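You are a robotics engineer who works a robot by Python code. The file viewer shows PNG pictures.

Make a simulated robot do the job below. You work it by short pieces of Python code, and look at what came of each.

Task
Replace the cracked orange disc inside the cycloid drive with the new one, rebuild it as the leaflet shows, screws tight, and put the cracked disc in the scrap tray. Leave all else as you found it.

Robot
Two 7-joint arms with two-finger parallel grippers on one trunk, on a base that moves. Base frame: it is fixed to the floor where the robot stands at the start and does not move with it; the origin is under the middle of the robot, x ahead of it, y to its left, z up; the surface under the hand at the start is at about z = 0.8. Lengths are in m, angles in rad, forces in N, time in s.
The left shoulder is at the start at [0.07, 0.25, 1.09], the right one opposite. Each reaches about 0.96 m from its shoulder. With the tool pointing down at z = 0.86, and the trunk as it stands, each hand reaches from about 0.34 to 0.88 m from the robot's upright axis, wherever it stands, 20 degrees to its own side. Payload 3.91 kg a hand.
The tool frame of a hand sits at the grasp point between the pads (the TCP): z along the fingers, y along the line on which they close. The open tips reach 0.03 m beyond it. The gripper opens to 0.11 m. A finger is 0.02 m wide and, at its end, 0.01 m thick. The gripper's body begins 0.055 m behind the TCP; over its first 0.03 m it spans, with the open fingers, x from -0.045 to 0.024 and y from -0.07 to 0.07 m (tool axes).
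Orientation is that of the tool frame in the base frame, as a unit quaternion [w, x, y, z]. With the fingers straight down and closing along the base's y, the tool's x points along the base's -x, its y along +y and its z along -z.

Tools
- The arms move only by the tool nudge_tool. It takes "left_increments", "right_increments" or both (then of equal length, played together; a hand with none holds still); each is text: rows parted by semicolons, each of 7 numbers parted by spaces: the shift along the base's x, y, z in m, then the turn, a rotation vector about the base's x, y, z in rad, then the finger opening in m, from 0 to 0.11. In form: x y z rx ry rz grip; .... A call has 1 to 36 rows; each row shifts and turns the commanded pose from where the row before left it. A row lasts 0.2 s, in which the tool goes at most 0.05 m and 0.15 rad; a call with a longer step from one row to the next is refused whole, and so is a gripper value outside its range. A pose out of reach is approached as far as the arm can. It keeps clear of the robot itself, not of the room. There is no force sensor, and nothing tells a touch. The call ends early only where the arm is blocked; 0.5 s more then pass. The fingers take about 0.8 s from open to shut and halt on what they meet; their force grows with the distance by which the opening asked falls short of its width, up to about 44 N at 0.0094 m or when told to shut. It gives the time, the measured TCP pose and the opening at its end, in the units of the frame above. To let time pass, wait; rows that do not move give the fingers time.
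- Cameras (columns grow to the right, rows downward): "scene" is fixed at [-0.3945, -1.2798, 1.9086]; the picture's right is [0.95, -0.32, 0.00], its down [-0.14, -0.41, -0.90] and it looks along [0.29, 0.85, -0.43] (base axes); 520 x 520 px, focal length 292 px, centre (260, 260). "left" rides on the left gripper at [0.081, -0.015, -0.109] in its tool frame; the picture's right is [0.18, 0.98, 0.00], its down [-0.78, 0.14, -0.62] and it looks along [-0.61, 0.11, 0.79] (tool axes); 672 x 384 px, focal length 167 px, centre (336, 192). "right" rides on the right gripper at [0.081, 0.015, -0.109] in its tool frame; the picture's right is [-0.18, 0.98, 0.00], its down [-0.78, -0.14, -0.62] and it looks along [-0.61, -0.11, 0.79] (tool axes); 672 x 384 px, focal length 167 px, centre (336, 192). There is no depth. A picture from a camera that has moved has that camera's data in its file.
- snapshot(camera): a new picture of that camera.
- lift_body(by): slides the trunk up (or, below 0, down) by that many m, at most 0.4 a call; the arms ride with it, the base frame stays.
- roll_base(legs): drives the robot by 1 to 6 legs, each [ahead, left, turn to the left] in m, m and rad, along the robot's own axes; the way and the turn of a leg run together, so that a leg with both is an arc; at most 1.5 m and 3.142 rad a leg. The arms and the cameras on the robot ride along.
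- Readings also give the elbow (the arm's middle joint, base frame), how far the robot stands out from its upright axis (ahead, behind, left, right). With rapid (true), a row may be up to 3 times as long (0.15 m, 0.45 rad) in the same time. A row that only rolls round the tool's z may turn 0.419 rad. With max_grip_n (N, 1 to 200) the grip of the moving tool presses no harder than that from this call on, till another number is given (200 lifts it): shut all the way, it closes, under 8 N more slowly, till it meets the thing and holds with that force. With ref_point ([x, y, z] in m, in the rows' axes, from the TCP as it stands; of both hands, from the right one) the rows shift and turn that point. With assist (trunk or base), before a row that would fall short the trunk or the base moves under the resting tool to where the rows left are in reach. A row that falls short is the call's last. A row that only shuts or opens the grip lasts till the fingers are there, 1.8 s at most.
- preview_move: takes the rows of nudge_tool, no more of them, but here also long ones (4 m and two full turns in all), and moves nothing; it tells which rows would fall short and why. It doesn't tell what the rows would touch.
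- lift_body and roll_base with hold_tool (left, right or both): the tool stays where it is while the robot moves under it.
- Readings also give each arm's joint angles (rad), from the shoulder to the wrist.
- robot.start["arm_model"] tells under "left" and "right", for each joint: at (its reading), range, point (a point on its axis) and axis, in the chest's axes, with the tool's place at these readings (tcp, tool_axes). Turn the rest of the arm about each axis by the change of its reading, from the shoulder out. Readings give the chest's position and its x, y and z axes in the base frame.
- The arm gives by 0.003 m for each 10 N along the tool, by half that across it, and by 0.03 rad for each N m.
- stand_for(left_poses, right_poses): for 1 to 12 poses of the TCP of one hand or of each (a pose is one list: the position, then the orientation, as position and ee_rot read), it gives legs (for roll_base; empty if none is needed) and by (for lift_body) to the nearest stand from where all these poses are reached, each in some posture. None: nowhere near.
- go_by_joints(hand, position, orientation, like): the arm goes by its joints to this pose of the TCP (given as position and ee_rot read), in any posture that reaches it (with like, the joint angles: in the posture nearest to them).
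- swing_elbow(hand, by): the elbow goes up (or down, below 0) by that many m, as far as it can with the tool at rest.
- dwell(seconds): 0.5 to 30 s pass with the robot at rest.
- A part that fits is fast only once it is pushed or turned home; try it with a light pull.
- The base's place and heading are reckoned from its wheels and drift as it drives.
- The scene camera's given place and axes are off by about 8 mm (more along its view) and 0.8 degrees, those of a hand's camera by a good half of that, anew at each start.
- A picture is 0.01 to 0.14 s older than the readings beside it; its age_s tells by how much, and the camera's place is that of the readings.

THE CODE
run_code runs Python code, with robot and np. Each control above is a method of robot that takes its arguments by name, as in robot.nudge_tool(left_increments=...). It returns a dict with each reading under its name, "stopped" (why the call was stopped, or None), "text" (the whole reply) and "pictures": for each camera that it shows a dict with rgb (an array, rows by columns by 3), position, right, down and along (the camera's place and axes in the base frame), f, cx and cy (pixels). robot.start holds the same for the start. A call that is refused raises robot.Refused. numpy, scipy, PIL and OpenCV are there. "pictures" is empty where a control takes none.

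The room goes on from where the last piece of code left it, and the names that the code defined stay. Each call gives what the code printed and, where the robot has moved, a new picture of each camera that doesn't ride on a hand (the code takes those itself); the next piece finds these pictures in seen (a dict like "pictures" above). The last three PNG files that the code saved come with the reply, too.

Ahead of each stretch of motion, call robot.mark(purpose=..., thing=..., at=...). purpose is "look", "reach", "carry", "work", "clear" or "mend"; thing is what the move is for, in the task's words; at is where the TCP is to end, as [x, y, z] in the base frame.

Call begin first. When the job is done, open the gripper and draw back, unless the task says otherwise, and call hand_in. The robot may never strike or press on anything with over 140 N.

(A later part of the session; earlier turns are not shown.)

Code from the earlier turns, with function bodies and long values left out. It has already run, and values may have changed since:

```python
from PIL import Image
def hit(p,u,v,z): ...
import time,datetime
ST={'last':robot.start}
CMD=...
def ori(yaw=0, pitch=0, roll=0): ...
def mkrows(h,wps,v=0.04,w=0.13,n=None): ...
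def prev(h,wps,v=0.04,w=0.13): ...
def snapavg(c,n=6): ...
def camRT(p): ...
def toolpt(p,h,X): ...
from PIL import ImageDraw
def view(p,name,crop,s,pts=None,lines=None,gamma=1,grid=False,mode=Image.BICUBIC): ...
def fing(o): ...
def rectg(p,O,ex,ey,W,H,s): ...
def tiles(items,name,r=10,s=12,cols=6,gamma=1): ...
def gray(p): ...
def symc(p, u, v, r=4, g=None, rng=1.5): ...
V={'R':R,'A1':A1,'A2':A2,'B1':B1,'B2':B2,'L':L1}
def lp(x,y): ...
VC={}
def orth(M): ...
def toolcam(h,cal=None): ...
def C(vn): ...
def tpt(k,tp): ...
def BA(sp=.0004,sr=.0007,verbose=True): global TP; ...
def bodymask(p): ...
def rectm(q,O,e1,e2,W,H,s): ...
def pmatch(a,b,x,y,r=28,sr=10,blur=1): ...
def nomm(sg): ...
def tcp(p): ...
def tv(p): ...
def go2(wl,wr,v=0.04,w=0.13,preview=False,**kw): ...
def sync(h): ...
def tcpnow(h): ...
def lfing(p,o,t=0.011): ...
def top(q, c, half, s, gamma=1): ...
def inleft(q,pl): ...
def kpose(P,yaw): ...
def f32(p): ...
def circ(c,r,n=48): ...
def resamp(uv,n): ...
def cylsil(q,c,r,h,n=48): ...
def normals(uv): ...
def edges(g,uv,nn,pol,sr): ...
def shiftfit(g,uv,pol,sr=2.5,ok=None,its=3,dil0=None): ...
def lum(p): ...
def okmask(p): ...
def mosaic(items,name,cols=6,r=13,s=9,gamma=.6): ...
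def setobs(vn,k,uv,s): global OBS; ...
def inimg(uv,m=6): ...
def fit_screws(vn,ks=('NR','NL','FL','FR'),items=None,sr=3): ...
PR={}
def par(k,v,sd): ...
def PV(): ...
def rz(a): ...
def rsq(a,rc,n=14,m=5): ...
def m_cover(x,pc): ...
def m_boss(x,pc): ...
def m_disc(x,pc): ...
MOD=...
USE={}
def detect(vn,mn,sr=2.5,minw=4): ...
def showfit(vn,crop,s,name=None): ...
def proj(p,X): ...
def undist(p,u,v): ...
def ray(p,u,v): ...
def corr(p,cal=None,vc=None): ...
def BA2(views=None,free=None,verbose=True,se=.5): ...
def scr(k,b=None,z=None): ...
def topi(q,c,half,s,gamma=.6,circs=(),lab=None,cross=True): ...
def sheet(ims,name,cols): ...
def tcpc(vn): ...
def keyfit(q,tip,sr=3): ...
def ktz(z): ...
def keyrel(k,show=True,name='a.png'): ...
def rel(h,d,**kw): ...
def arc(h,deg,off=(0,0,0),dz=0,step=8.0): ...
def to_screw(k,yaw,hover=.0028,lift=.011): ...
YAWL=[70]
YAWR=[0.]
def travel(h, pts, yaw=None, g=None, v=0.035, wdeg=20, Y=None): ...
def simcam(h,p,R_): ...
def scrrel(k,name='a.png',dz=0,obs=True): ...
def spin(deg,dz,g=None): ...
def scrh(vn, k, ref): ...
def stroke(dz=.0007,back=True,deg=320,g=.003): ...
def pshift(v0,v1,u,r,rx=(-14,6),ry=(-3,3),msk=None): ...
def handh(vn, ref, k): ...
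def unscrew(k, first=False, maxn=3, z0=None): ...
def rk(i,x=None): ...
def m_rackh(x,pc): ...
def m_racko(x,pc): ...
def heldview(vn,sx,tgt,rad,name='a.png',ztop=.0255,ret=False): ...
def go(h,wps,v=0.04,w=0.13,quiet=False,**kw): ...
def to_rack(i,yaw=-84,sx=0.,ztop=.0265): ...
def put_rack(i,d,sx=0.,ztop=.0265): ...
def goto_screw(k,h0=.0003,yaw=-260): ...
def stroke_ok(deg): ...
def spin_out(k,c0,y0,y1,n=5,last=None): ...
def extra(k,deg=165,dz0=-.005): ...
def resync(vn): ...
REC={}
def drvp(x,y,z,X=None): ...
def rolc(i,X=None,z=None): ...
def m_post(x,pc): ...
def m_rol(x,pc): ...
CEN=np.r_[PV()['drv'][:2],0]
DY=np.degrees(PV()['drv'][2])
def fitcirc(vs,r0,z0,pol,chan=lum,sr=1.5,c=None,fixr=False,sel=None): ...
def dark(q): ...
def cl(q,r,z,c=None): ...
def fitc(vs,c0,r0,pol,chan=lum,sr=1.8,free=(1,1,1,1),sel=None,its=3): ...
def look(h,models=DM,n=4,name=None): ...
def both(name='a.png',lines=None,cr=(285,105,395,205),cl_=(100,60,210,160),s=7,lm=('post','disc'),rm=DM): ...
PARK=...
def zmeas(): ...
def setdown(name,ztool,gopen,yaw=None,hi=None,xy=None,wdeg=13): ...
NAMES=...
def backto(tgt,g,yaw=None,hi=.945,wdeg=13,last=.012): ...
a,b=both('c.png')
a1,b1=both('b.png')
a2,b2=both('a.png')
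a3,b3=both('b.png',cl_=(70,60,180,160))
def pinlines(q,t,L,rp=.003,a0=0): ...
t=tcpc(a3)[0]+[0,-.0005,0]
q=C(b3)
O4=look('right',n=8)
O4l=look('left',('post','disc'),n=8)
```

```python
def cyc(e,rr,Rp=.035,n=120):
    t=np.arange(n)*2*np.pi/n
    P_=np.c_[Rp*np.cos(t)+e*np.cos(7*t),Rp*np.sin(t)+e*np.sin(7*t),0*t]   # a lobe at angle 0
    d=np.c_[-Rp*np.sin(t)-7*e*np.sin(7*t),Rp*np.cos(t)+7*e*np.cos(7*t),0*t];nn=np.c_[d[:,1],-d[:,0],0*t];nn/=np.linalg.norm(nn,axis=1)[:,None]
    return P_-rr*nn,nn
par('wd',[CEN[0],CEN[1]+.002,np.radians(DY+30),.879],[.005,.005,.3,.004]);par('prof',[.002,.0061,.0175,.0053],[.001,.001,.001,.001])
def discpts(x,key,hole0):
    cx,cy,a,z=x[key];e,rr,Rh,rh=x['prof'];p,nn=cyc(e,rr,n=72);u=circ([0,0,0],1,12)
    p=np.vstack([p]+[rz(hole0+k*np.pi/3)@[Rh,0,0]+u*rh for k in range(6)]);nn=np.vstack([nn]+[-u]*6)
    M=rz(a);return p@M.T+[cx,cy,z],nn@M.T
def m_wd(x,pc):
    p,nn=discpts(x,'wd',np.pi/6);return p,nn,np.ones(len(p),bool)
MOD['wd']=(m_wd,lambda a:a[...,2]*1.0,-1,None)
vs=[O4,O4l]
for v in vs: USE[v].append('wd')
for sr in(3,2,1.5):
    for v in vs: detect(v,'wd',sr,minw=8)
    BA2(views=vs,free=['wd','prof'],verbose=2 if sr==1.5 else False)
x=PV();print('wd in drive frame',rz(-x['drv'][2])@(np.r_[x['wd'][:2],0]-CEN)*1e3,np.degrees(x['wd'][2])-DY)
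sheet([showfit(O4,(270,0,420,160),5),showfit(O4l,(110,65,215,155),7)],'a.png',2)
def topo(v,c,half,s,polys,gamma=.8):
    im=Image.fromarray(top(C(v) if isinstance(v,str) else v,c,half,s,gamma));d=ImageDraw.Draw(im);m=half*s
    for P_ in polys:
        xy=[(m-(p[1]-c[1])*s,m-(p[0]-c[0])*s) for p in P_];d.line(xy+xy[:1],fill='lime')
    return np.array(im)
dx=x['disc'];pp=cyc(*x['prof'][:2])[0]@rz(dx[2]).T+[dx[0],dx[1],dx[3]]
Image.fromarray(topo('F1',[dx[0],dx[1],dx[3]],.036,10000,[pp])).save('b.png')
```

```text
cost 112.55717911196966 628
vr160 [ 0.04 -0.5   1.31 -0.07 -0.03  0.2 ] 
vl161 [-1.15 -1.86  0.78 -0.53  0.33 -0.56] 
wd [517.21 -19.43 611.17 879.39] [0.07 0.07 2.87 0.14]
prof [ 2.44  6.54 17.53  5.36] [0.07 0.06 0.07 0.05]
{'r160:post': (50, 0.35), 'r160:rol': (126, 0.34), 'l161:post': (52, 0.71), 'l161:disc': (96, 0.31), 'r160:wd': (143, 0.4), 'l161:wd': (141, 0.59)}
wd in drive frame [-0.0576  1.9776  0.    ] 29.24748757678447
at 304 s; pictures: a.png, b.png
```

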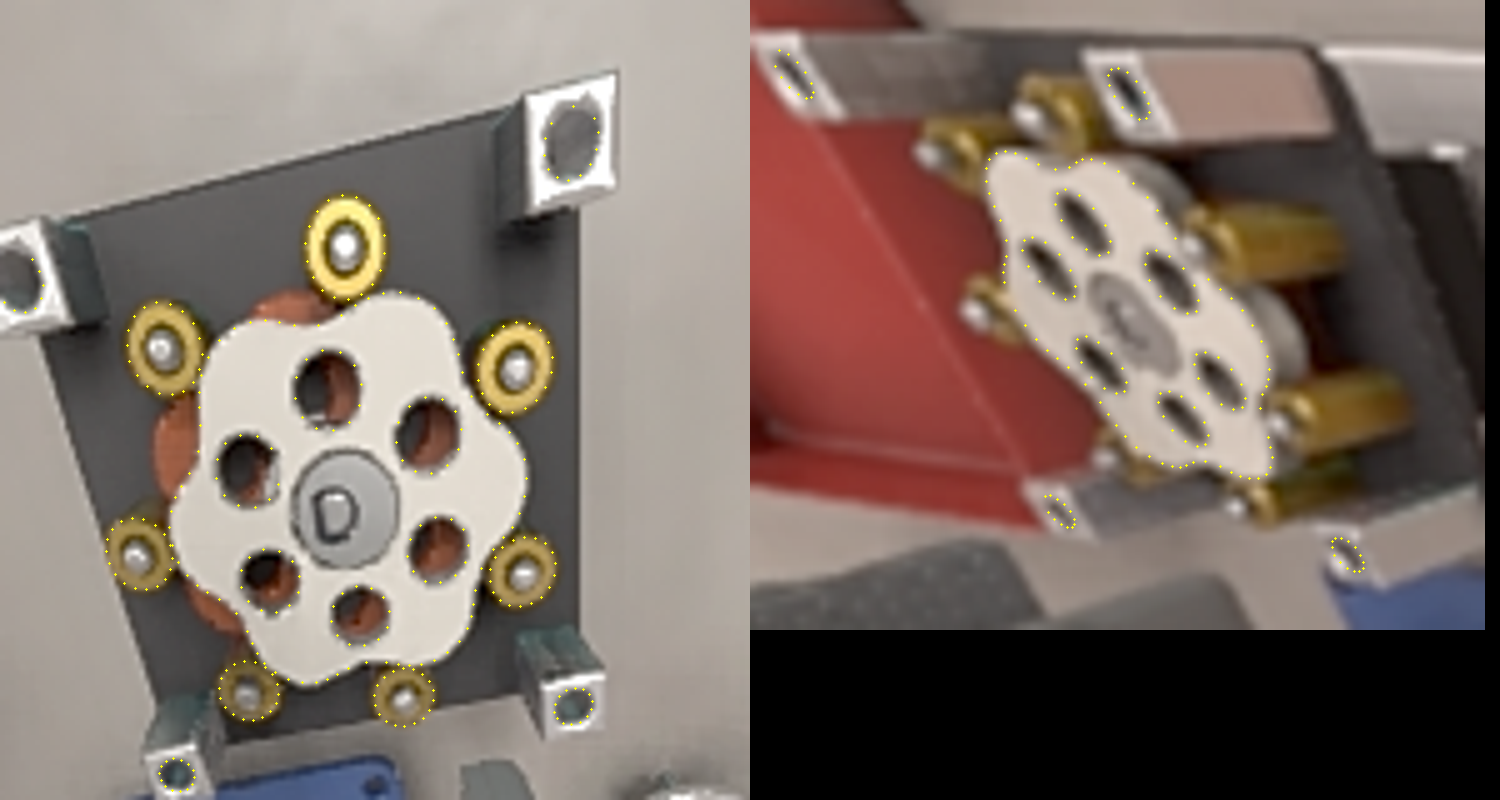

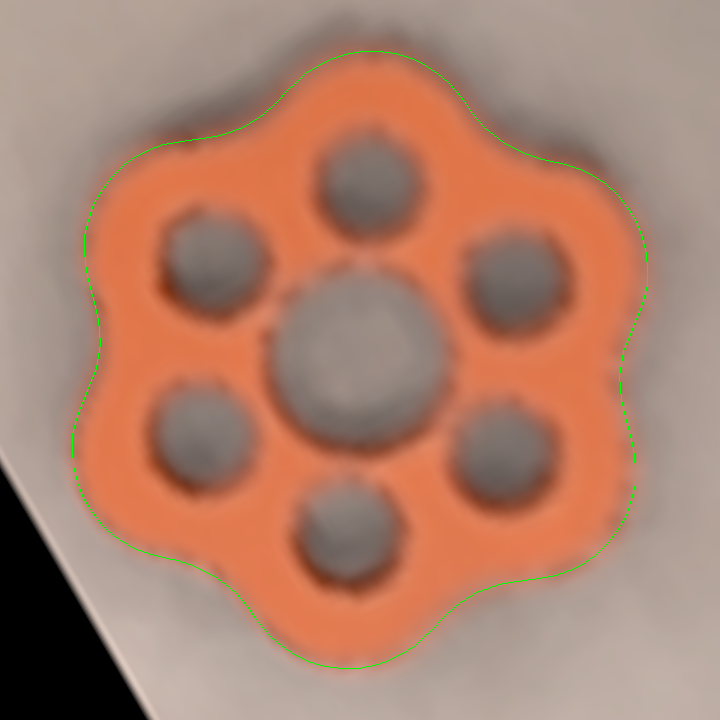

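```python
ROL=np.array([[35.05*np.cos(-np.pi/2+i*2*np.pi/7),35.05*np.sin(-np.pi/2+i*2*np.pi/7)] for i in range(7)])
POST=np.array([[sx*38.95+a,sy*38.95+b] for sx in(1,-1) for sy in(1,-1) for a in(-6,0,6) for b in(-6,0,6)])
def boxd(P_,x0,x1,y0,y1):
    dx=np.maximum(np.maximum(x0-P_[:,0],P_[:,0]-x1),0);dy=np.maximum(np.maximum(y0-P_[:,1],P_[:,1]-y1),0);return np.hypot(dx,dy)
def grasp_eval(c,lobe,phi,s,out=(),W=20,op=2.0):
    p,nn=cyc(2.45,6.5,35,720);M=rz(np.radians(lobe))[:2,:2];p=p[:,:2]@M.T+c;nn=nn[:,:2]@M.T
    T=rz(-np.radians(phi))[:2,:2];p=p@T.T;nn=nn@T.T;Rl=ROL@T.T;Po=POST@T.T
    m=np.abs(p[:,1]-s)<=W/2;i1=np.where(m)[0][p[m,0].argmax()];i2=np.where(m)[0][p[m,0].argmin()]
    rad=np.array([2.6 if i in out else 5.9 for i in range(7)]);x1,x2=p[i1,0]-.3,p[i2,0]+.3
    cl1=boxd(Rl,x1,x1+11+op,s-W/2,s+W/2)-rad;cl2=boxd(Rl,x2-11-op,x2,s-W/2,s+W/2)-rad
    cp=min(boxd(Po,x1,x1+11+op,s-W/2,s+W/2).min(),boxd(Po,x2-11-op,x2,s-W/2,s+W/2).min())
    d=p[i1]-p[i2];d/=np.linalg.norm(d);ang=max(np.degrees(np.arccos(np.clip(d@nn[i1],-1,1))),np.degrees(np.arccos(np.clip(-d@nn[i2],-1,1))))
    marg=min(W/2-abs(p[i1,1]-s),W/2-abs(p[i2,1]-s))
    return min(cl1.min(),cl2.min(),cp),ang,marg,(x1+x2)/2,x1-x2+.6,p[i1,1],p[i2,1]
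import itertools
def search(c,lobe,out,maxang=20):
    best=[]
    for phi in np.arange(0,180,1.):
        for s in np.arange(-12,12.1,.5):
            # quick reject
            r=grasp_eval(c,lobe,phi,s,out) if True else None
            if r[1]<maxang: best.append((round(r[0],2),phi,s,*np.round(r[1:],1)))
    best.sort(key=lambda r:-r[0]);return best
_c={}
_cyc=cyc
def cyc(e,rr,Rp=.035,n=120):
    k=(e,rr,Rp,n)
    if n==720:
        if k not in _c:_c[k]=_cyc(*k)
        return _c[k]
    return _cyc(e,rr,Rp,n)
for nm,c,lobe in(('white',[0,2.2],30),('orange',[0,-2.4],0)):
    b=search(np.array(c),lobe,());seen_=[]
    for r in b:
        if all(abs(r[1]-s_)>8 for s_ in seen_): seen_.append(r[1]);print(nm,[float(x) for x in r])
        if len(seen_)>4:break
```

```text
white [-0.84, 26.0, 7.5, 2.9, 3.2, 1.0, 61.8, 3.3, 0.7]
white [-0.84, 154.0, -7.5, 2.9, 3.2, 1.0, 61.8, -3.3, -0.7]
white [-1.1, 0.0, -7.0, 0.2, 9.2, 0.0, 56.5, -7.8, -7.8]
white [-1.11, 78.0, 7.5, 13.6, 0.2, 2.2, 60.9, 4.6, -2.3]
white [-1.11, 102.0, -7.5, 13.6, 0.2, 2.2, 60.9, -4.6, 2.3]
orange [-0.6, 0.0, -7.5, 0.0, 4.9, 0.0, 61.9, -2.4, -2.4]
orange [-1.04, 53.0, -8.0, 4.8, 1.1, -1.9, 61.6, 0.9, -3.8]
orange [-1.04, 127.0, 8.0, 4.8, 1.1, -1.9, 61.6, -0.9, 3.8]
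orange [-1.2, 179.0, 7.5, 1.0, 4.6, -0.0, 61.9, 2.7, 2.1]
orange [-1.27, 26.0, 7.0, 2.5, 7.9, -1.8, 56.5, 9.1, 6.6]
at 304 s; pictures: none, as the robot has not moved
```

```python
import inspect
print({k:np.round(v[0]*1e3,2) for k,v in PR.items() if k[0]!='v'})
print(CMD, YAWR, YAWL, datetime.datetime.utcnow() if hasattr(datetime,'datetime') else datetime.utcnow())
print(REC)
for nm in ['right','left','scene']:
    r=robot.snapshot(camera=nm)['pictures'][nm]
    Image.fromarray(r['rgb']).resize((r['rgb'].shape[1]*2,r['rgb'].shape[0]*2),Image.LANCZOS).save(f'/tmp/n_{nm}.png')
```

```text
{'calleft': array([ 2.8 , -4.09,  4.22, -0.89, -0.59, -2.75, -0.  , -0.  ,  0.  , -0.  ]), 'calright': array([-0.1 ,  2.71, -0.14, -2.85, -3.16,  3.79, -0.  , -0.  , -0.  , -0.  ]), 'tp': array([ 23.85,  25.45,  46.35, -64.61,   9.82,   1.33,  29.97]), 'drv': array([517.46, -21.39, 100.7 ]), 'cov': array([894.17,  46.93,   9.18,   7.29]), 'boss': array([903.05,  21.68]), 'disc': array([492.06, 117.28, -59.99, 807.56,  17.51,   5.68,   9.58]), 'dil': array([-595.55, -609.03,  546.31,  610.43]), 'rack': array([ 413.97, -192.69,   99.08,  810.05,   32.05,    3.62,   63.92,   12.93]), 'post': array([886.26,  38.95,   3.52]), 'rol': array([879.29,  35.1 ,   5.81,  -1.05]), 'wd': array([517.21, -19.43, 611.17, 879.39]), 'prof': array([ 2.44,  6.54, 17.53,  5.36])}
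{'left': {'p': array([0.52 , 0.245, 0.955]), 'R': Rotation.from_matrix(array([[-0.9986,  0.0506, -0.0135],
                            [ 0.0523,  0.9646, -0.2585],
                            [ 0.    , -0.2588, -0.9659]])), 'g': 0}, 'right': {'p': array([ 0.568, -0.025,  0.93 ]), 'R': Rotation.from_matrix(array([[-0.9947, -0.1028,  0.    ],
                            [-0.1028,  0.9947,  0.    ],
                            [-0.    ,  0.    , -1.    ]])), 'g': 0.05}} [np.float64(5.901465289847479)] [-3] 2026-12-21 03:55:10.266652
{'cover': {'seat': ('r123', 'l124'), 'cmd': array([ 0.5185, -0.023 ,  0.9175]), 'yaw': np.float64(-84.09853471015252), 'up': [(10, 'r125', 'l126'), (38, 'r127', 'l128')], 'park': {'v': 'r133', 'cmd': array([ 0.647 , -0.05  ,  0.8303]), 'yaw': np.float64(5.901465289847479), 'open': 'r134'}}, 'bearing': {'seat': ('r140', 'l141'), 'cmd': array([ 0.518 , -0.023 ,  0.9168]), 'yaw': np.float64(5.901465289847479), 'up': [(10, 'r142', 'l143'), (30, 'r144', 'l145')], 'park': {'v': 'r146', 'cmd': array([ 0.4   , -0.075 ,  0.8317]), 'yaw': np.float64(5.901465289847479), 'open': 'r147'}}, 'flange': {'seat': ('r150', 'l151'), 'cmd': array([ 0.5175, -0.0226,  0.9195]), 'yaw': np.float64(5.901465289847479), 'up': [(12, 'r152', 'l153'), (28, 'r154', 'l155'), (45, 'r156', 'l157')], 'park': {'v': 'r158', 'cmd': array([0.63  , 0.075 , 0.8587]), 'yaw': np.float64(5.901465289847479), 'open': 'r159'}}}
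at 304 s; pictures: n_right.png, n_left.png, n_scene.png
```

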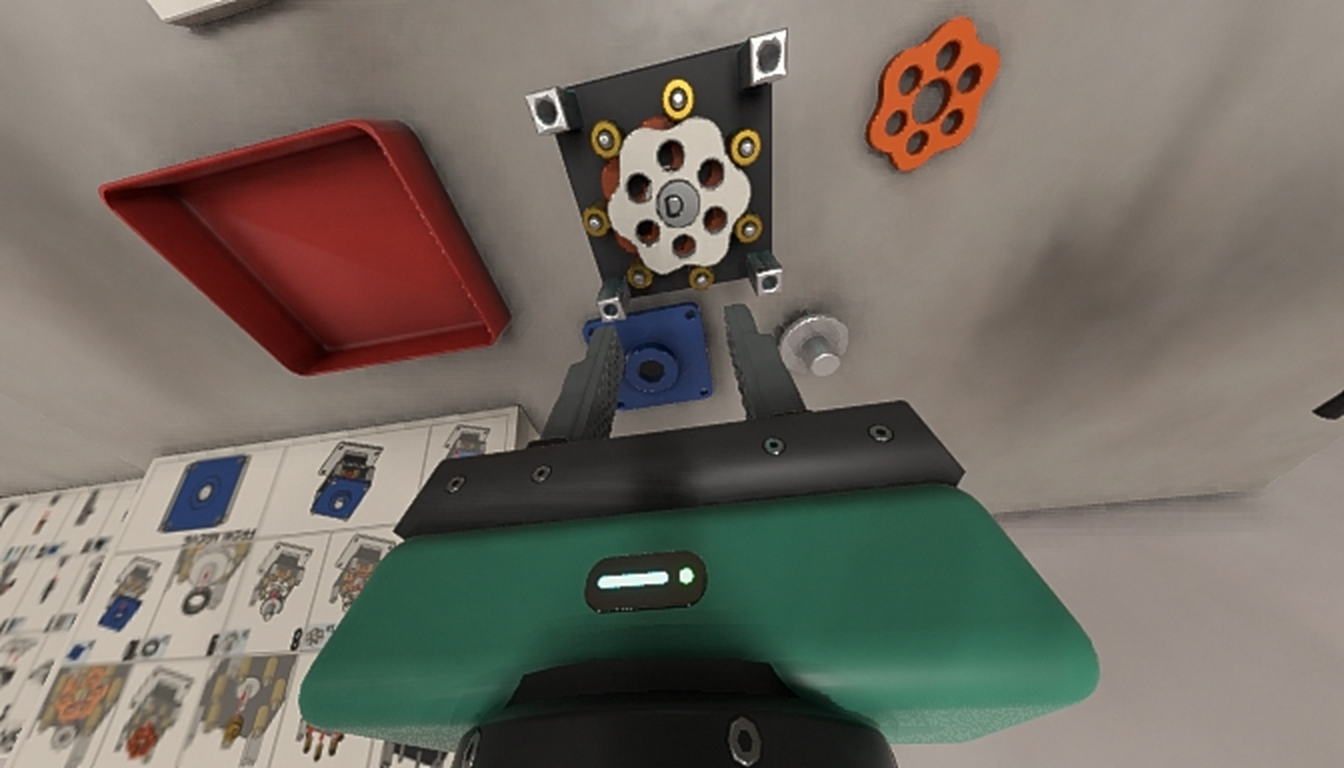

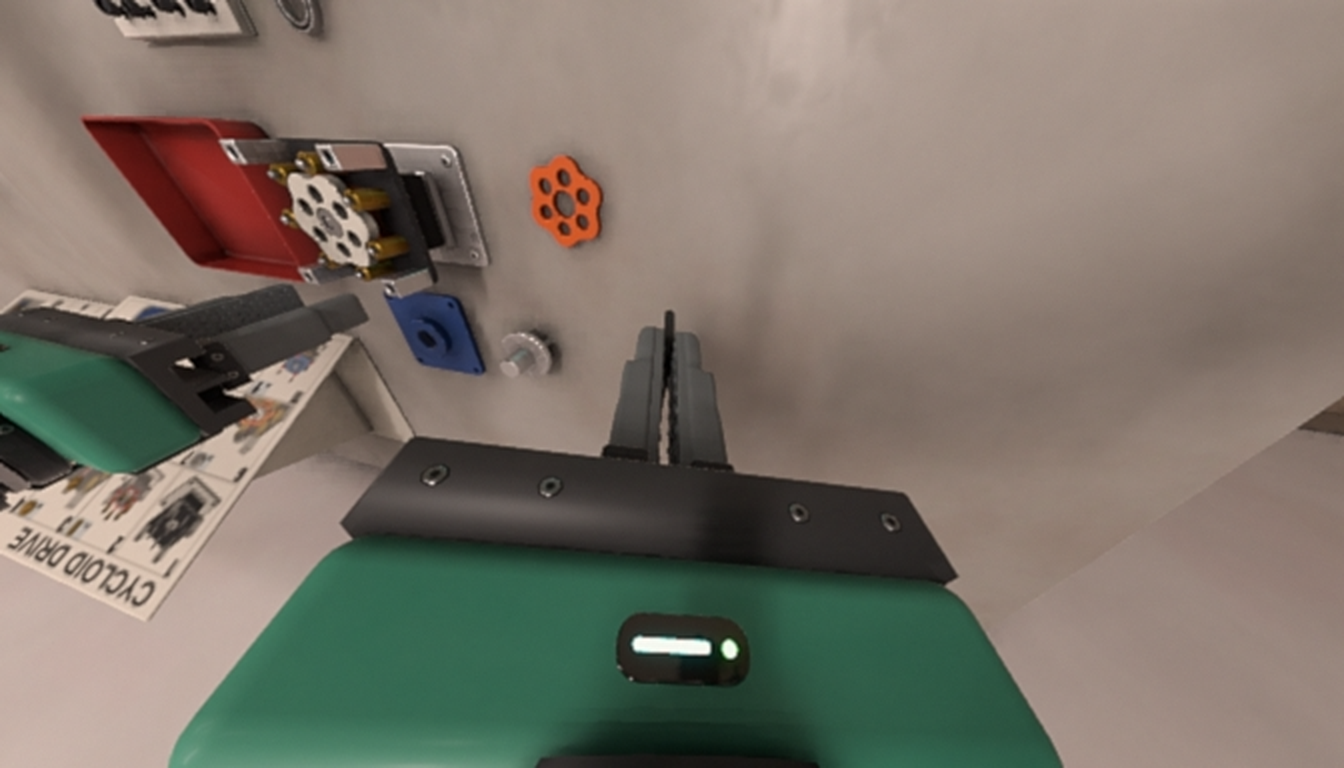

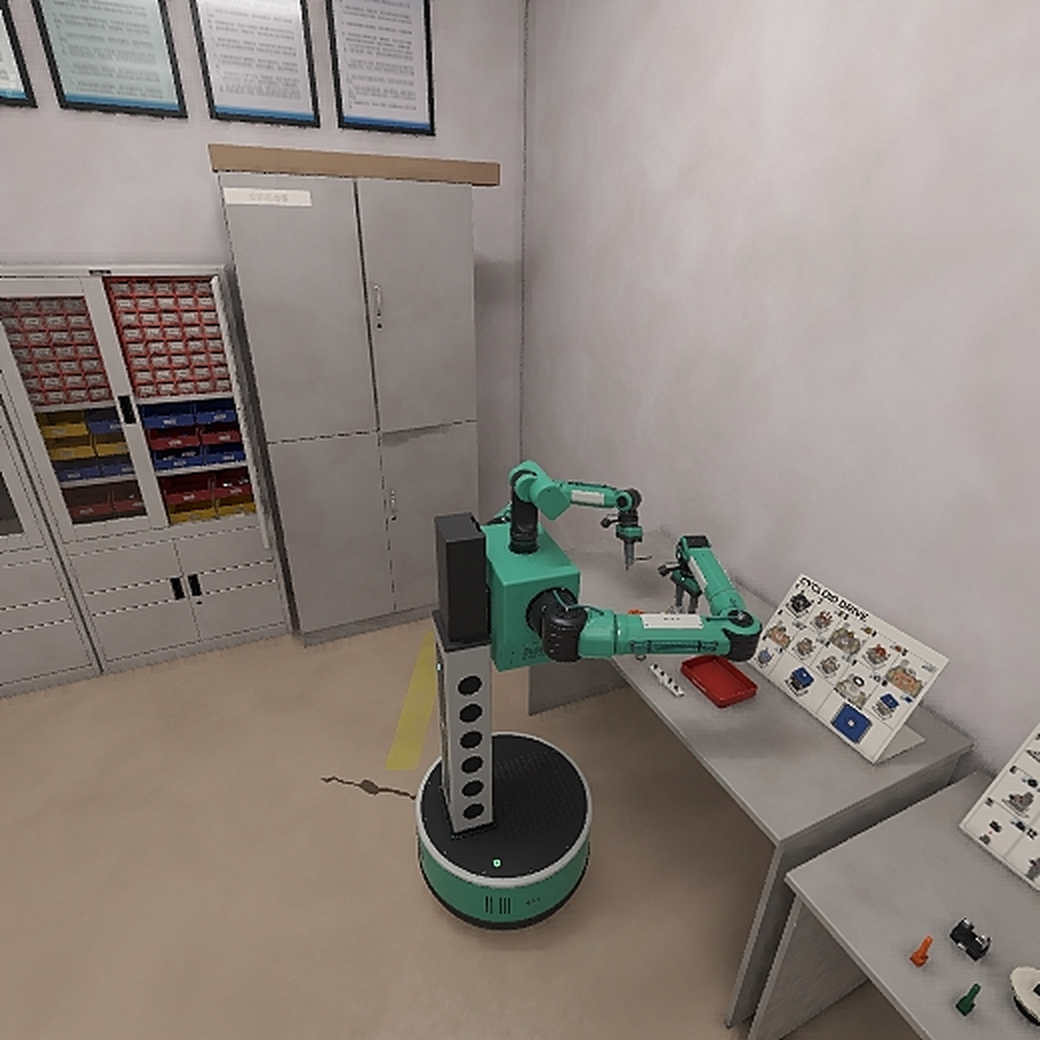

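```python
print(POST.round(1)[:8],len(POST))
def gtable(c,lobe,W=20,op=2.0):
    p0,n0=cyc(2.45,6.5,35,720);M=rz(np.radians(lobe))[:2,:2];p0=p0[:,:2]@M.T+c;n0=n0[:,:2]@M.T
    rows=[]
    for phi in np.arange(0,180,1.):
        T=rz(-np.radians(phi))[:2,:2];p=p0@T.T;nn=n0@T.T;Rl=ROL@T.T;Po=POST@T.T;cc=T@c
        for s in np.arange(-14,14.1,.5):
            m=np.where(np.abs(p[:,1]-s)<=W/2)[0];i1=m[p[m,0].argmax()];i2=m[p[m,0].argmin()]
            x1,x2=p[i1,0]-.3,p[i2,0]+.3
            d=p[i1]-p[i2];d/=np.linalg.norm(d);ang=max(np.degrees(np.arccos(np.clip(d@nn[i1],-1,1))),np.degrees(np.arccos(np.clip(-d@nn[i2],-1,1))))
            if ang>25: continue
            dist=np.minimum(boxd(Rl,x1,x1+11+op,s-W/2,s+W/2),boxd(Rl,x2-11-op,x2,s-W/2,s+W/2))
            cp=min(boxd(Po,x1,x1+11+op,s-W/2,s+W/2).min(),boxd(Po,x2-11-op,x2,s-W/2,s+W/2).min())
            marg=min(W/2-abs(p[i1,1]-s),W/2-abs(p[i2,1]-s))
            rows.append([phi,s,ang,marg,(x1+x2)/2,x1-x2+.6,p[i1,1]-cc[1],p[i2,1]-cc[1],cp,*dist])
    return np.array(rows)
GT={'white':gtable(np.array([0,2.2]),29.5),'orange':gtable(np.array([0,-2.3]),0.)}
def bestg(nm,out,maxang=12,minm=1.5):
    T=GT[nm];rad=np.array([2.6 if i in out else 5.85 for i in range(7)]);cl=np.minimum((T[:,9:]-rad).min(1),T[:,8])
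    sc=np.where((T[:,2]<maxang),np.minimum(cl,T[:,3]-minm+1),-9);i=sc.argmax();return sc[i],cl[i],T[i,:9]
res_=[]
for k in(0,1,2,3):
    for out in itertools.combinations(range(7),k):
        w=bestg('white',out);o=bestg('orange',out);res_.append((k,min(w[0],o[0]),out,w,o))
    for r_ in sorted([r_ for r_ in res_ if r_[0]==k],key=lambda r_:-r_[1])[:7]:
        print(r_[2],'W',round(r_[3][1],2),np.round(r_[3][2],1),'O',round(r_[4][1],2),np.round(r_[4][2],1))
```

```text
[[33. 33.]
 [33. 39.]
 [33. 45.]
 [39. 33.]
 [39. 39.]
 [39. 45.]
 [45. 33.]
 [45. 39.]] 36
() W -0.78 [26.   7.5  1.9  3.2  1.  61.8  1.3 -1.3  0. ] O -0.55 [ 0.  -7.5  0.   4.8  0.  61.9  0.   0.  15.5]
(5,) W -0.08 [24.   9.   3.8  1.2  0.9 61.7  1.8 -1.8  0. ] O -0.28 [129.    9.5  11.8   0.2  -1.8  61.3  -1.7   3.1   4.5]
(2,) W -0.08 [156.   -9.    3.8   0.6   0.9  61.6  -2.4   2.4   0. ] O -0.28 [51.  -9.5 11.8  0.2 -1.8 61.3  1.7 -3.1  4.5]
(1,) W -0.29 [153.   -7.    1.9   3.6   1.   61.8  -1.3   1.3   0. ] O -0.35 [177.    9.5   1.9   1.7  -0.1  61.8   1.   -1.   11.4]
(6,) W -0.29 [27.   7.   1.9  4.2  1.  61.9  0.8 -0.8  0. ] O -0.35 [ 3.  -9.5  1.9  1.7 -0.1 61.8 -1.   1.  11.4]
(4,) W -0.43 [148.  -11.5   2.2   0.1   1.2  61.9   0.2  -0.5   0.6] O -0.09 [126.    6.5   3.8   2.8  -1.9  61.7  -2.1   2.1   3.8]
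(3,) W -0.45 [32.  11.5  4.4  0.2  1.2 61.8 -0.2  0.8  0.6] O -0.09 [54.  -6.5  3.8  2.8 -1.9 61.7  2.1 -2.1  3.8]
(0,) W -0.16 [80.   6.5  5.7  0.5  2.2 61.4  3.4 -3.4  9.6] O -0.49 [ 60.  -13.   10.4   0.1  -2.   61.5  -2.   -2.    3.5]
(2, 5) W 0.52 [  0.   -5.5   0.2   7.4  -0.1  56.5 -10.3  -9.8  17.5] O 0.84 [ 0.  -6.   0.   6.3  0.  61.9  0.   0.  17. ]
(0, 3) W 0.5 [ 54.   -7.5   3.3   7.1   2.7  56.4  -8.3 -11.7   2.4] O 0.56 [57.  -9.   1.9  1.2 -1.9 61.8  1.  -1.   3.9]
(1, 6) W 0.45 [  0.   -8.5   0.2   9.1  -0.1  56.5 -10.3  -9.8  14.5] O 1.41 [ 0.  -9.5  0.   2.8  0.  61.9  0.   0.  13.5]
(1, 5) W 0.4 [177.    7.    1.8   8.4  -0.3  56.5  10.8   9.3  13.9] O 0.9 [177.    7.5   1.9   3.7  -0.1  61.8   1.   -1.   13.4]
(2, 6) W 0.4 [  3.   -7.    2.5   8.2  -0.5  56.5 -11.   -9.   13.9] O 0.9 [ 3.  -7.5  1.9  3.7 -0.1 61.8 -1.   1.  13.4]
(1, 4) W 0.26 [150.   -9.    0.    2.6   1.1  61.9  -0.3   0.3   0.3] O 0.47 [127.    6.5   4.8   2.5  -1.8  61.6  -2.3   2.3   3.1]
(3, 6) W 0.26 [30.   8.   0.   3.6  1.1 61.9 -0.3  0.3  0.3] O 0.47 [53.  -6.5  4.8  2.5 -1.8 61.6  2.3 -2.3  3.1]
(1, 5, 6) W 0.64 [178.    7.5   1.    9.2  -0.2  56.5  10.5   9.5  14.1] O 1.41 [ 0.  -9.5  0.   2.8  0.  61.9  0.   0.  13.5]
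(1, 2, 6) W 0.64 [  2.   -7.5   1.8   8.9  -0.4  56.5 -10.8  -9.3  14.1] O 1.41 [ 0.  -9.5  0.   2.8  0.  61.9  0.   0.  13.5]
(0, 3, 6) W 0.66 [ 54.   -7.    3.3   6.6   2.7  56.4  -8.3 -11.7   2.4] O 0.63 [54.  -7.   3.8  2.3 -1.9 61.7  2.1 -2.1  4.3]
(1, 2, 5) W 0.54 [179.    6.    0.2   7.9  -0.   56.5  10.3   9.8  16.3] O 1.0 [178.    7.    1.    4.5  -0.1  61.9   0.8  -0.8  14.6]
(0, 2, 5) W 0.52 [  0.   -5.5   0.2   7.4  -0.1  56.5 -10.3  -9.8  17.5] O 0.84 [ 0.  -6.   0.   6.3  0.  61.9  0.   0.  17. ]
(2, 3, 5) W 0.52 [  0.   -5.5   0.2   7.4  -0.1  56.5 -10.3  -9.8  17.5] O 0.93 [24.   8.   4.2  8.2 -2.  56.3 11.7  8.3  4.6]
(2, 4, 5) W 0.52 [  0.   -5.5   0.2   7.4  -0.1  56.5 -10.3  -9.8  17.5] O 0.93 [156.   -8.    4.2   8.2  -2.   56.3 -11.7  -8.3   4.6]
at 304 s; pictures: none, as the robot has not moved
```

```python
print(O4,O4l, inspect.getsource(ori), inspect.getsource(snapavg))
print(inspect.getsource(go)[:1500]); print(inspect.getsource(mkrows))
V['rz1']=snapavg('right',12);V['lz1']=snapavg('left',12)
for a_,b_ in(('rz1',O4),('lz1',O4l)):
    VC[a_]=VC[b_].copy()
view(C('lz1'),'a.png',(105,60,225,175),9,gamma=.7,mode=Image.LANCZOS)
view(C('rz1'),'b.png',(255,10,405,215),6,gamma=.7,mode=Image.LANCZOS)
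print(np.round(proj(C('lz1'),np.array([rolc(i) for i in range(7)])),1))
print(np.round(proj(C('rz1'),np.array([rolc(i) for i in range(7)])),1))
```

```text
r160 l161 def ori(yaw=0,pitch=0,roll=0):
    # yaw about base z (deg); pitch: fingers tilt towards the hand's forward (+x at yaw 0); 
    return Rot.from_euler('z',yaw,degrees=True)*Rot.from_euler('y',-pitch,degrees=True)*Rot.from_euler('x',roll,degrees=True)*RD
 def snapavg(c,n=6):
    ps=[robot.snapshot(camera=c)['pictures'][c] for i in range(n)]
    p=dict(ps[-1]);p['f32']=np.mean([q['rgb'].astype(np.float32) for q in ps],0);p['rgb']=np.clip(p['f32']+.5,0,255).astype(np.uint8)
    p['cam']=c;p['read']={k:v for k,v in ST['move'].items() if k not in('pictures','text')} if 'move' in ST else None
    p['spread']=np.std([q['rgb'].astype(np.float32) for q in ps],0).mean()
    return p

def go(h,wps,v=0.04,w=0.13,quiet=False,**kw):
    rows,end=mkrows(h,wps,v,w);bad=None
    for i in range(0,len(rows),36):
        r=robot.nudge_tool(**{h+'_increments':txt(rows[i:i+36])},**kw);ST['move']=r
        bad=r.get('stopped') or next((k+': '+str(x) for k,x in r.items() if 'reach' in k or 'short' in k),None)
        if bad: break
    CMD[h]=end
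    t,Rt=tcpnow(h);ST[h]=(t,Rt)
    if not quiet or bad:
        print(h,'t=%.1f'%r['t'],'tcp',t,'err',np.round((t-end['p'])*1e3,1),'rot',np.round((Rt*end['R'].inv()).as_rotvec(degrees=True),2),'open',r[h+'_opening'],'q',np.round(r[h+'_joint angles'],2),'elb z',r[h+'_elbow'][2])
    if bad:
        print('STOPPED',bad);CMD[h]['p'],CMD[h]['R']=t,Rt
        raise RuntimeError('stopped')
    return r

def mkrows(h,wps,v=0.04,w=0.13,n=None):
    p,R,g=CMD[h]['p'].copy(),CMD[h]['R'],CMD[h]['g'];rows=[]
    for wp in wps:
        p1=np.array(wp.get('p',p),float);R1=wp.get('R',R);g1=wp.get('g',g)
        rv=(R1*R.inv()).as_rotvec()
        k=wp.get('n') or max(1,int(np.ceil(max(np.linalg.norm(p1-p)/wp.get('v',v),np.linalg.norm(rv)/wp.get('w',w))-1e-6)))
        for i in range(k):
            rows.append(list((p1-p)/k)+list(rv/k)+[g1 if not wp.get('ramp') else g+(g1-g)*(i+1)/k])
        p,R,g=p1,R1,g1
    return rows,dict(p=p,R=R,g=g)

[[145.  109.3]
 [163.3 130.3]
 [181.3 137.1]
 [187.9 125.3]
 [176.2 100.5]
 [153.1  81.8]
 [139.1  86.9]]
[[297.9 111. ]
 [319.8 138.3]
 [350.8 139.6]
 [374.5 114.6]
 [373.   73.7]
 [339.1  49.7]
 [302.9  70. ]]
at 304 s; pictures: a.png, b.png
```

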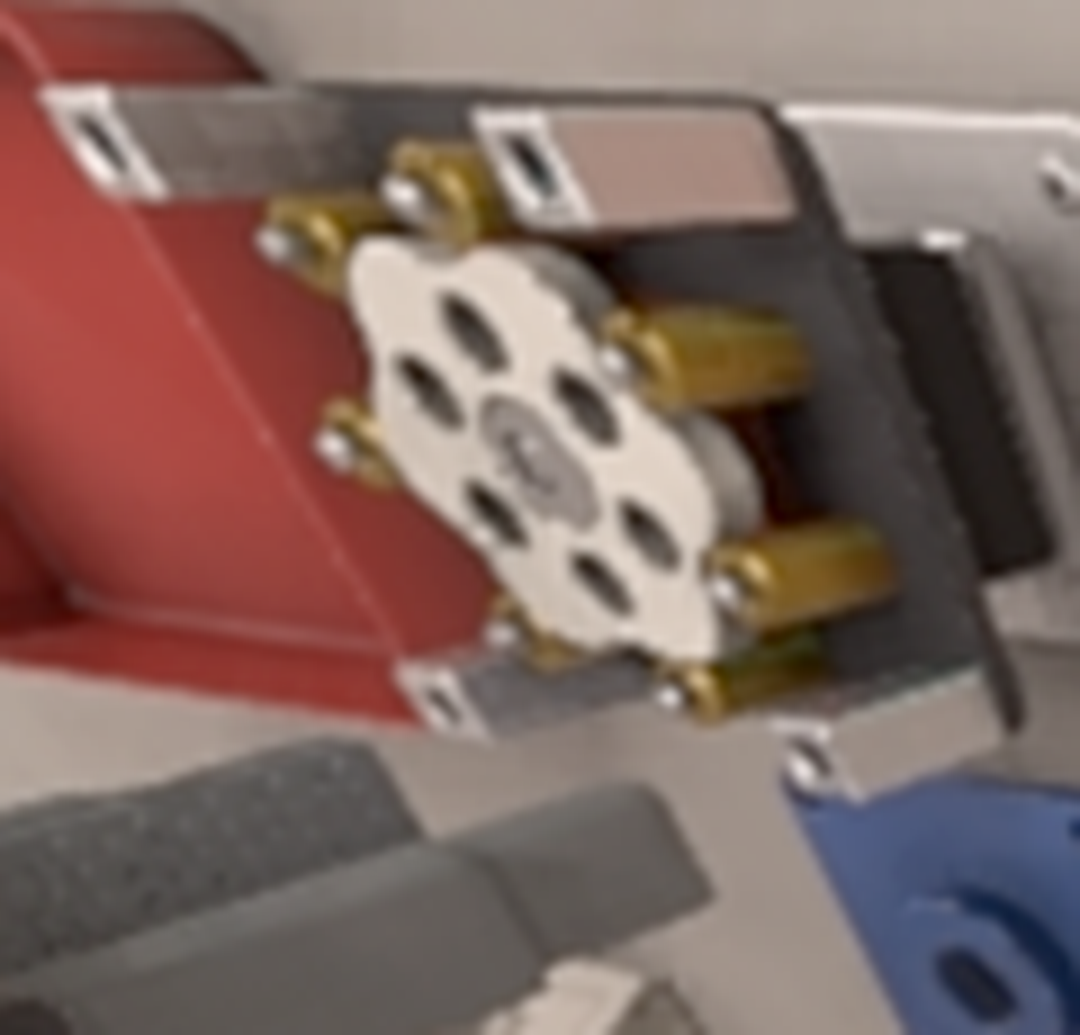

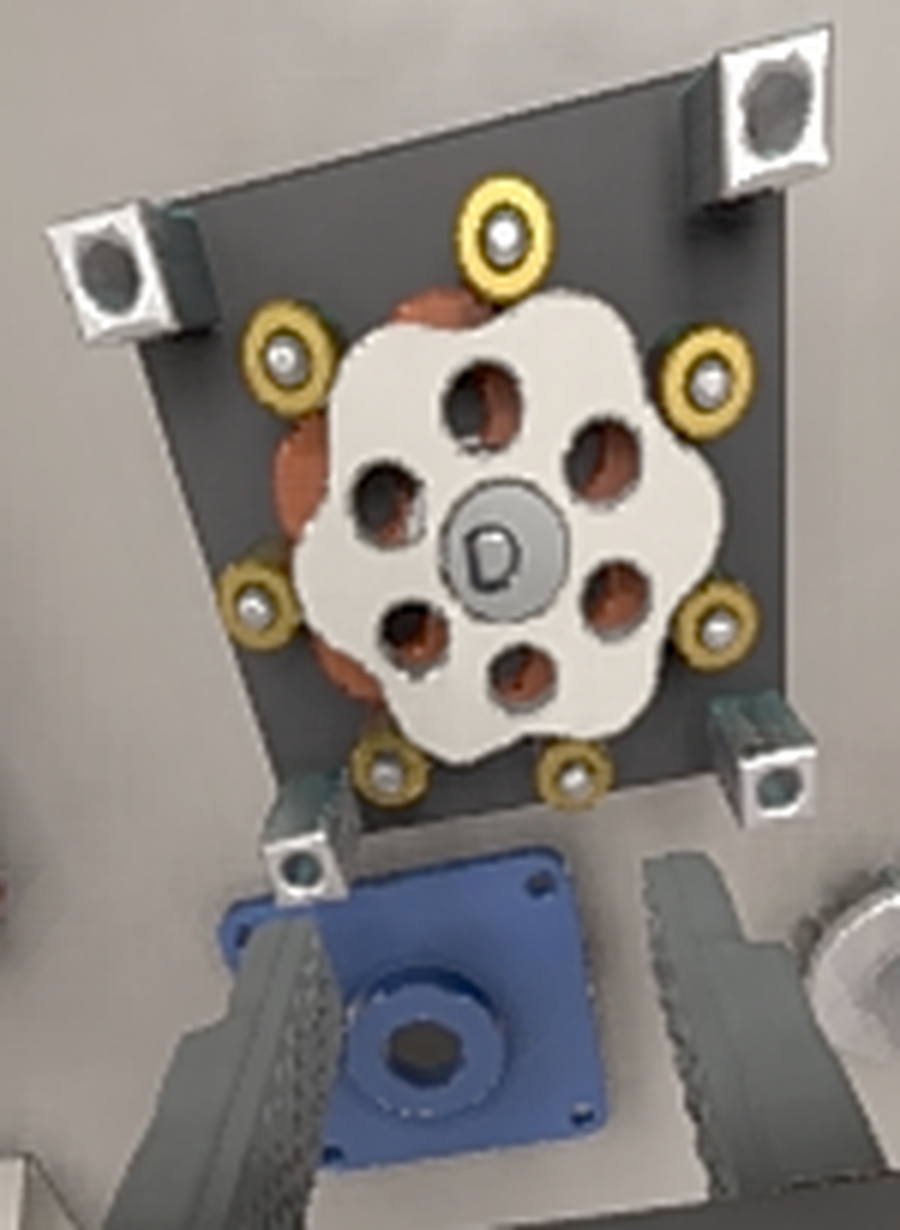

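```python
q=C('lz1')
pins={0:(337,445),6:(277,240),5:(402,192),4:(620,362),3:(727,590),2:(673,695),1:(503,632)}
for i,(u_,v_) in pins.items():
    uv=np.array([105+u_/9,60+v_/9]);zs=np.linspace(.875,.895,81);P_=np.array([rolc(i,z=z) for z in zs]);e=np.linalg.norm(proj(q,P_)-uv,axis=1)
    print(i,round(zs[e.argmin()],4),round(e.min(),2))
# bottom of rollers / base plate
ls=[]
for z in (.8793,.858,.855):
    for i in (3,4): ls.append(proj(q,rolc(i,z=z)+circ([0,0,0],.0059,30)))
for i in range(7): ls.append(proj(q,rolc(i,z=.885)+circ([0,0,0],.0025,20)))
X=PV();p,nn=cyc(.00244,.00654)
for z in(.8794,.8714): ls.append(proj(q,(p@rz(X['wd'][2]).T+[*X['wd'][:2],z])[:]))
view(q,'a.png',(125,70,225,150),11,gamma=.7,mode=Image.LANCZOS,lines=ls)
Image.fromarray(topo('rz1',np.r_[CEN[:2],.8793],.05,10000,[rolc(i)+circ([0,0,0],.006,30) for i in range(7)]+[rolc(i)+circ([0,0,0],.003,30) for i in range(7)],gamma=1)).save('b.png')
print(CEN,DY)
```

```text
0 0.8822 0.27
6 0.8828 0.46
5 0.883 0.63
4 0.8822 0.58
3 0.8822 0.29
2 0.8815 0.34
1 0.8825 0.67
[ 0.5175 -0.0214  0.    ] 5.769789076729121
at 304 s; pictures: a.png, b.png
```

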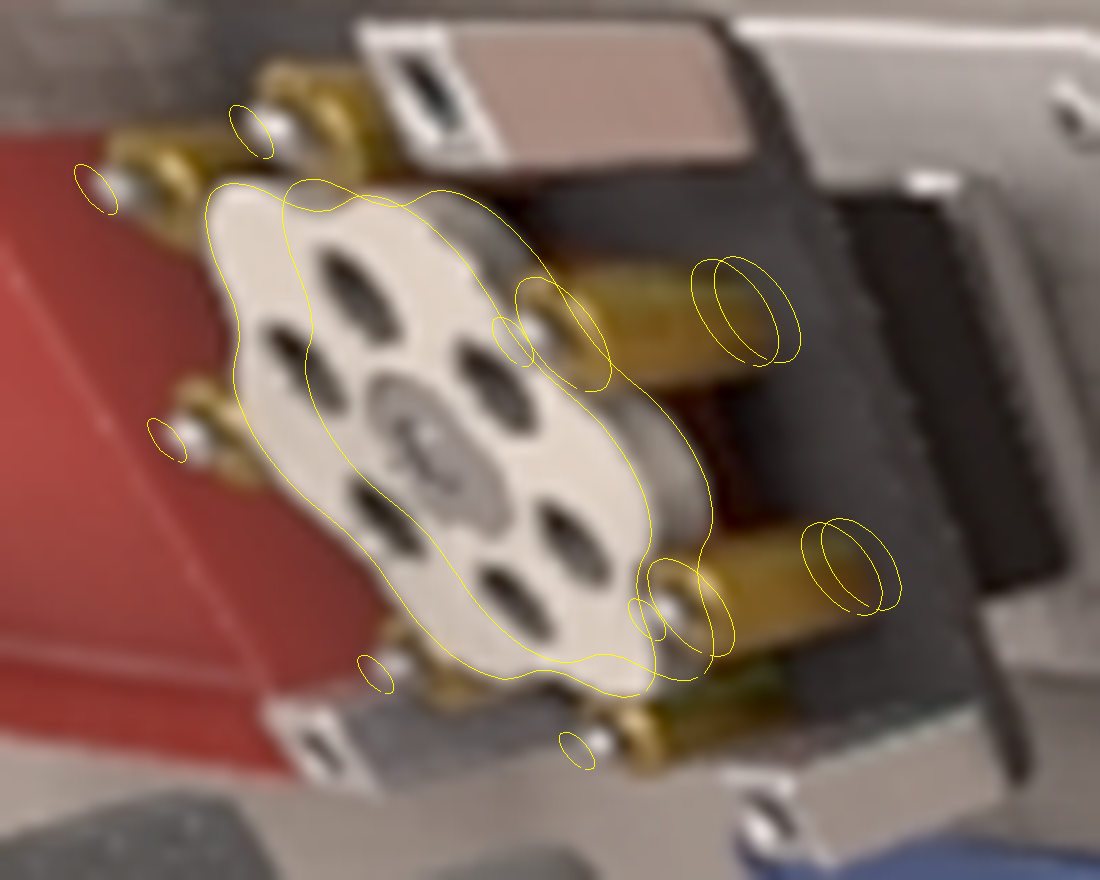

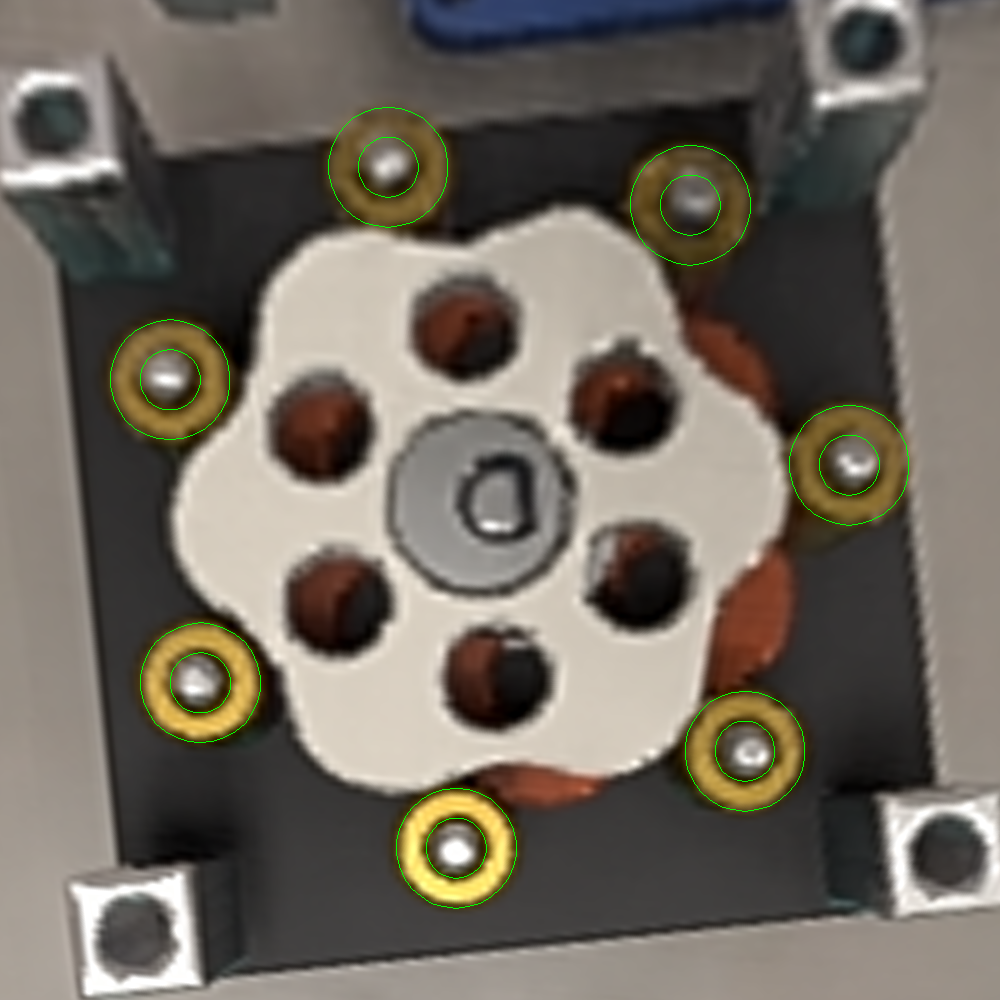

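```python
PIT=[0.]
def fly(pts,yaw=None,pitch=None,g=None,v=.035,wdeg=15,f0=0,f1=1):
    # flowing path of the right hand through pts; yaw and pitch change on the way (between fractions f0..f1 of it)
    P_=np.vstack([CMD['right']['p']]+[np.array(p,float) for p in pts]);s=np.r_[0,np.cumsum(np.linalg.norm(np.diff(P_,axis=0),axis=1))]
    y0,p0=YAWR[0],PIT[0];y1=y0 if yaw is None else yaw;p1=p0 if pitch is None else pitch
    k=int(max(1,np.ceil(s[-1]/v),np.ceil(np.hypot(y1-y0,p1-p0)/wdeg/(f1-f0))));out=[]
    for i in range(1,k+1):
        f=i/k;a=np.clip((f-f0)/(f1-f0),0,1)
        w=dict(p=np.array([np.interp(f*s[-1],s,P_[:,j]) for j in range(3)]),R=ori(y0+(y1-y0)*a,p0+(p1-p0)*a),n=1)
        if g is not None: w['g']=g
        out.append(w)
    YAWR[0]=y1;PIT[0]=p1;return out
sc=robot.snapshot(camera='scene')['pictures']['scene']
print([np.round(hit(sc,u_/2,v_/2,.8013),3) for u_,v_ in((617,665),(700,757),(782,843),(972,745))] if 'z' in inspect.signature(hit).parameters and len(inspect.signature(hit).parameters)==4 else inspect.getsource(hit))
print(ST['move']['right_elbow'],ST['move']['right_joint angles'])
YW=DY-90;RW=ori(YW,-40);CORN=np.array([-.010,0,.030])
WG0=drvp(0,-.0086,.8794-.0062)-RW.apply(CORN);print(WG0,RW.apply(CORN),RW.apply([0,1,0]))
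resync(O4)
y_,p_=YAWR[0],PIT[0]
wp=fly([WG0+[0,0,.03]],YW,-40,g=.064,wdeg=8)+[dict(p=WG0),dict(p=WG0+[0,0,.04]),dict(p=[.36,.15,.93]),dict(p=[.36,.15,.832])]
YAWR[0],PIT[0]=y_,p_
prev('right',wp)
```

```text
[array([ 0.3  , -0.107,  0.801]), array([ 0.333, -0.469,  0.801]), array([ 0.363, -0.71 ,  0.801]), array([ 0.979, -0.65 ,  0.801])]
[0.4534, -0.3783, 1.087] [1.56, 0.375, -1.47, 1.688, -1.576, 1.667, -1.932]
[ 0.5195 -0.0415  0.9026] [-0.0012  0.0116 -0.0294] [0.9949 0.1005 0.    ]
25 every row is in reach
at 304 s; pictures: scene
```

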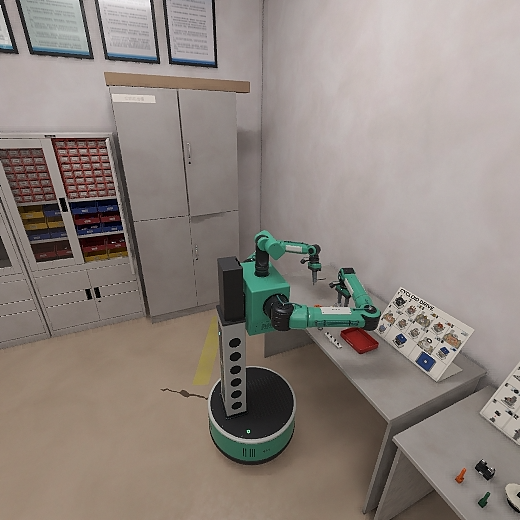

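```python
NAMES.update(white='white disc',cam='upper cam',spacer='spacer washer',rol1='brass roller',rol6='brass roller',old='cracked orange disc',new='new orange disc')
robot.mark(purpose='reach',thing='white disc',at=list(WG0))
wp=fly([WG0+[0,0,.028]],YW,-40,g=.064,wdeg=14)+[dict(p=WG0+[0,0,.013],n=2),dict(n=1)]
go('right',wp,rapid=True)
def todrv(p):
    X=PV();return np.r_[(rz(-X['drv'][2])@(np.array(p)-np.r_[X['drv'][:2],0]))]
def fingers(vn,op=None):
    t,Rt=tcpc(vn);op=op or V[vn]['read']['right_opening'];out=[]
    for s in(1,-1):
        for z in(.030,):
            out.append(t+Rt.apply([[x_,s*(op/2+y_),z] for x_,y_ in((-.01,0),(.01,0),(.01,.01),(-.01,.01),(-.01,0))]))
    return out
def rep(vn):
    t,Rt=tcpc(vn);c=todrv(t+Rt.apply(CORN))*1e3;yv=rz(-PV()['drv'][2])@Rt.apply([0,1,0])
    print(vn,'tcp(drv)',np.round(todrv(t)*1e3,2),'corner',np.round(c,2),'close dir yaw',round(np.degrees(np.arctan2(yv[1],yv[0])),2),'roll',round(np.degrees(np.arcsin(yv[2])),2),'pitch',round(np.degrees(np.arcsin(Rt.apply([1,0,0])[2])),2),'vc',np.round(VC.get(vn,np.zeros(6))*1e3,1))
a=look('right',('post','rol','wd'));b=look('left',('post','disc'));rep(a)
view(C(a),'a.png',(270,90,410,215),8,gamma=.8,lines=[proj(C(a),f_) for f_ in fingers(a)])
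view(C(b),'b.png',(90,50,230,165),8,gamma=.7,lines=[proj(C(b),f_) for f_ in fingers(a)])
```

```text
right t=306.5 tcp [ 0.5184 -0.0401  0.9156] err [-1.1  1.5 -0. ] rot [ 0.11  0.16 -0.07] open 0.064 q [ 1.28  0.71 -1.29  1.95 -1.41  1.11 -0.53] elb z 1.0072
r162 tcp(drv) [ -0.83 -20.09 915.72] corner [ -0.89  -8.41 886.33] close dir yaw -0.07 roll -0.14 pitch 40.11 vc [ 0.2 -1.4  0.1 -0.2 -0.1  0. ]
at 307 s; pictures: scene, a.png, b.png
```

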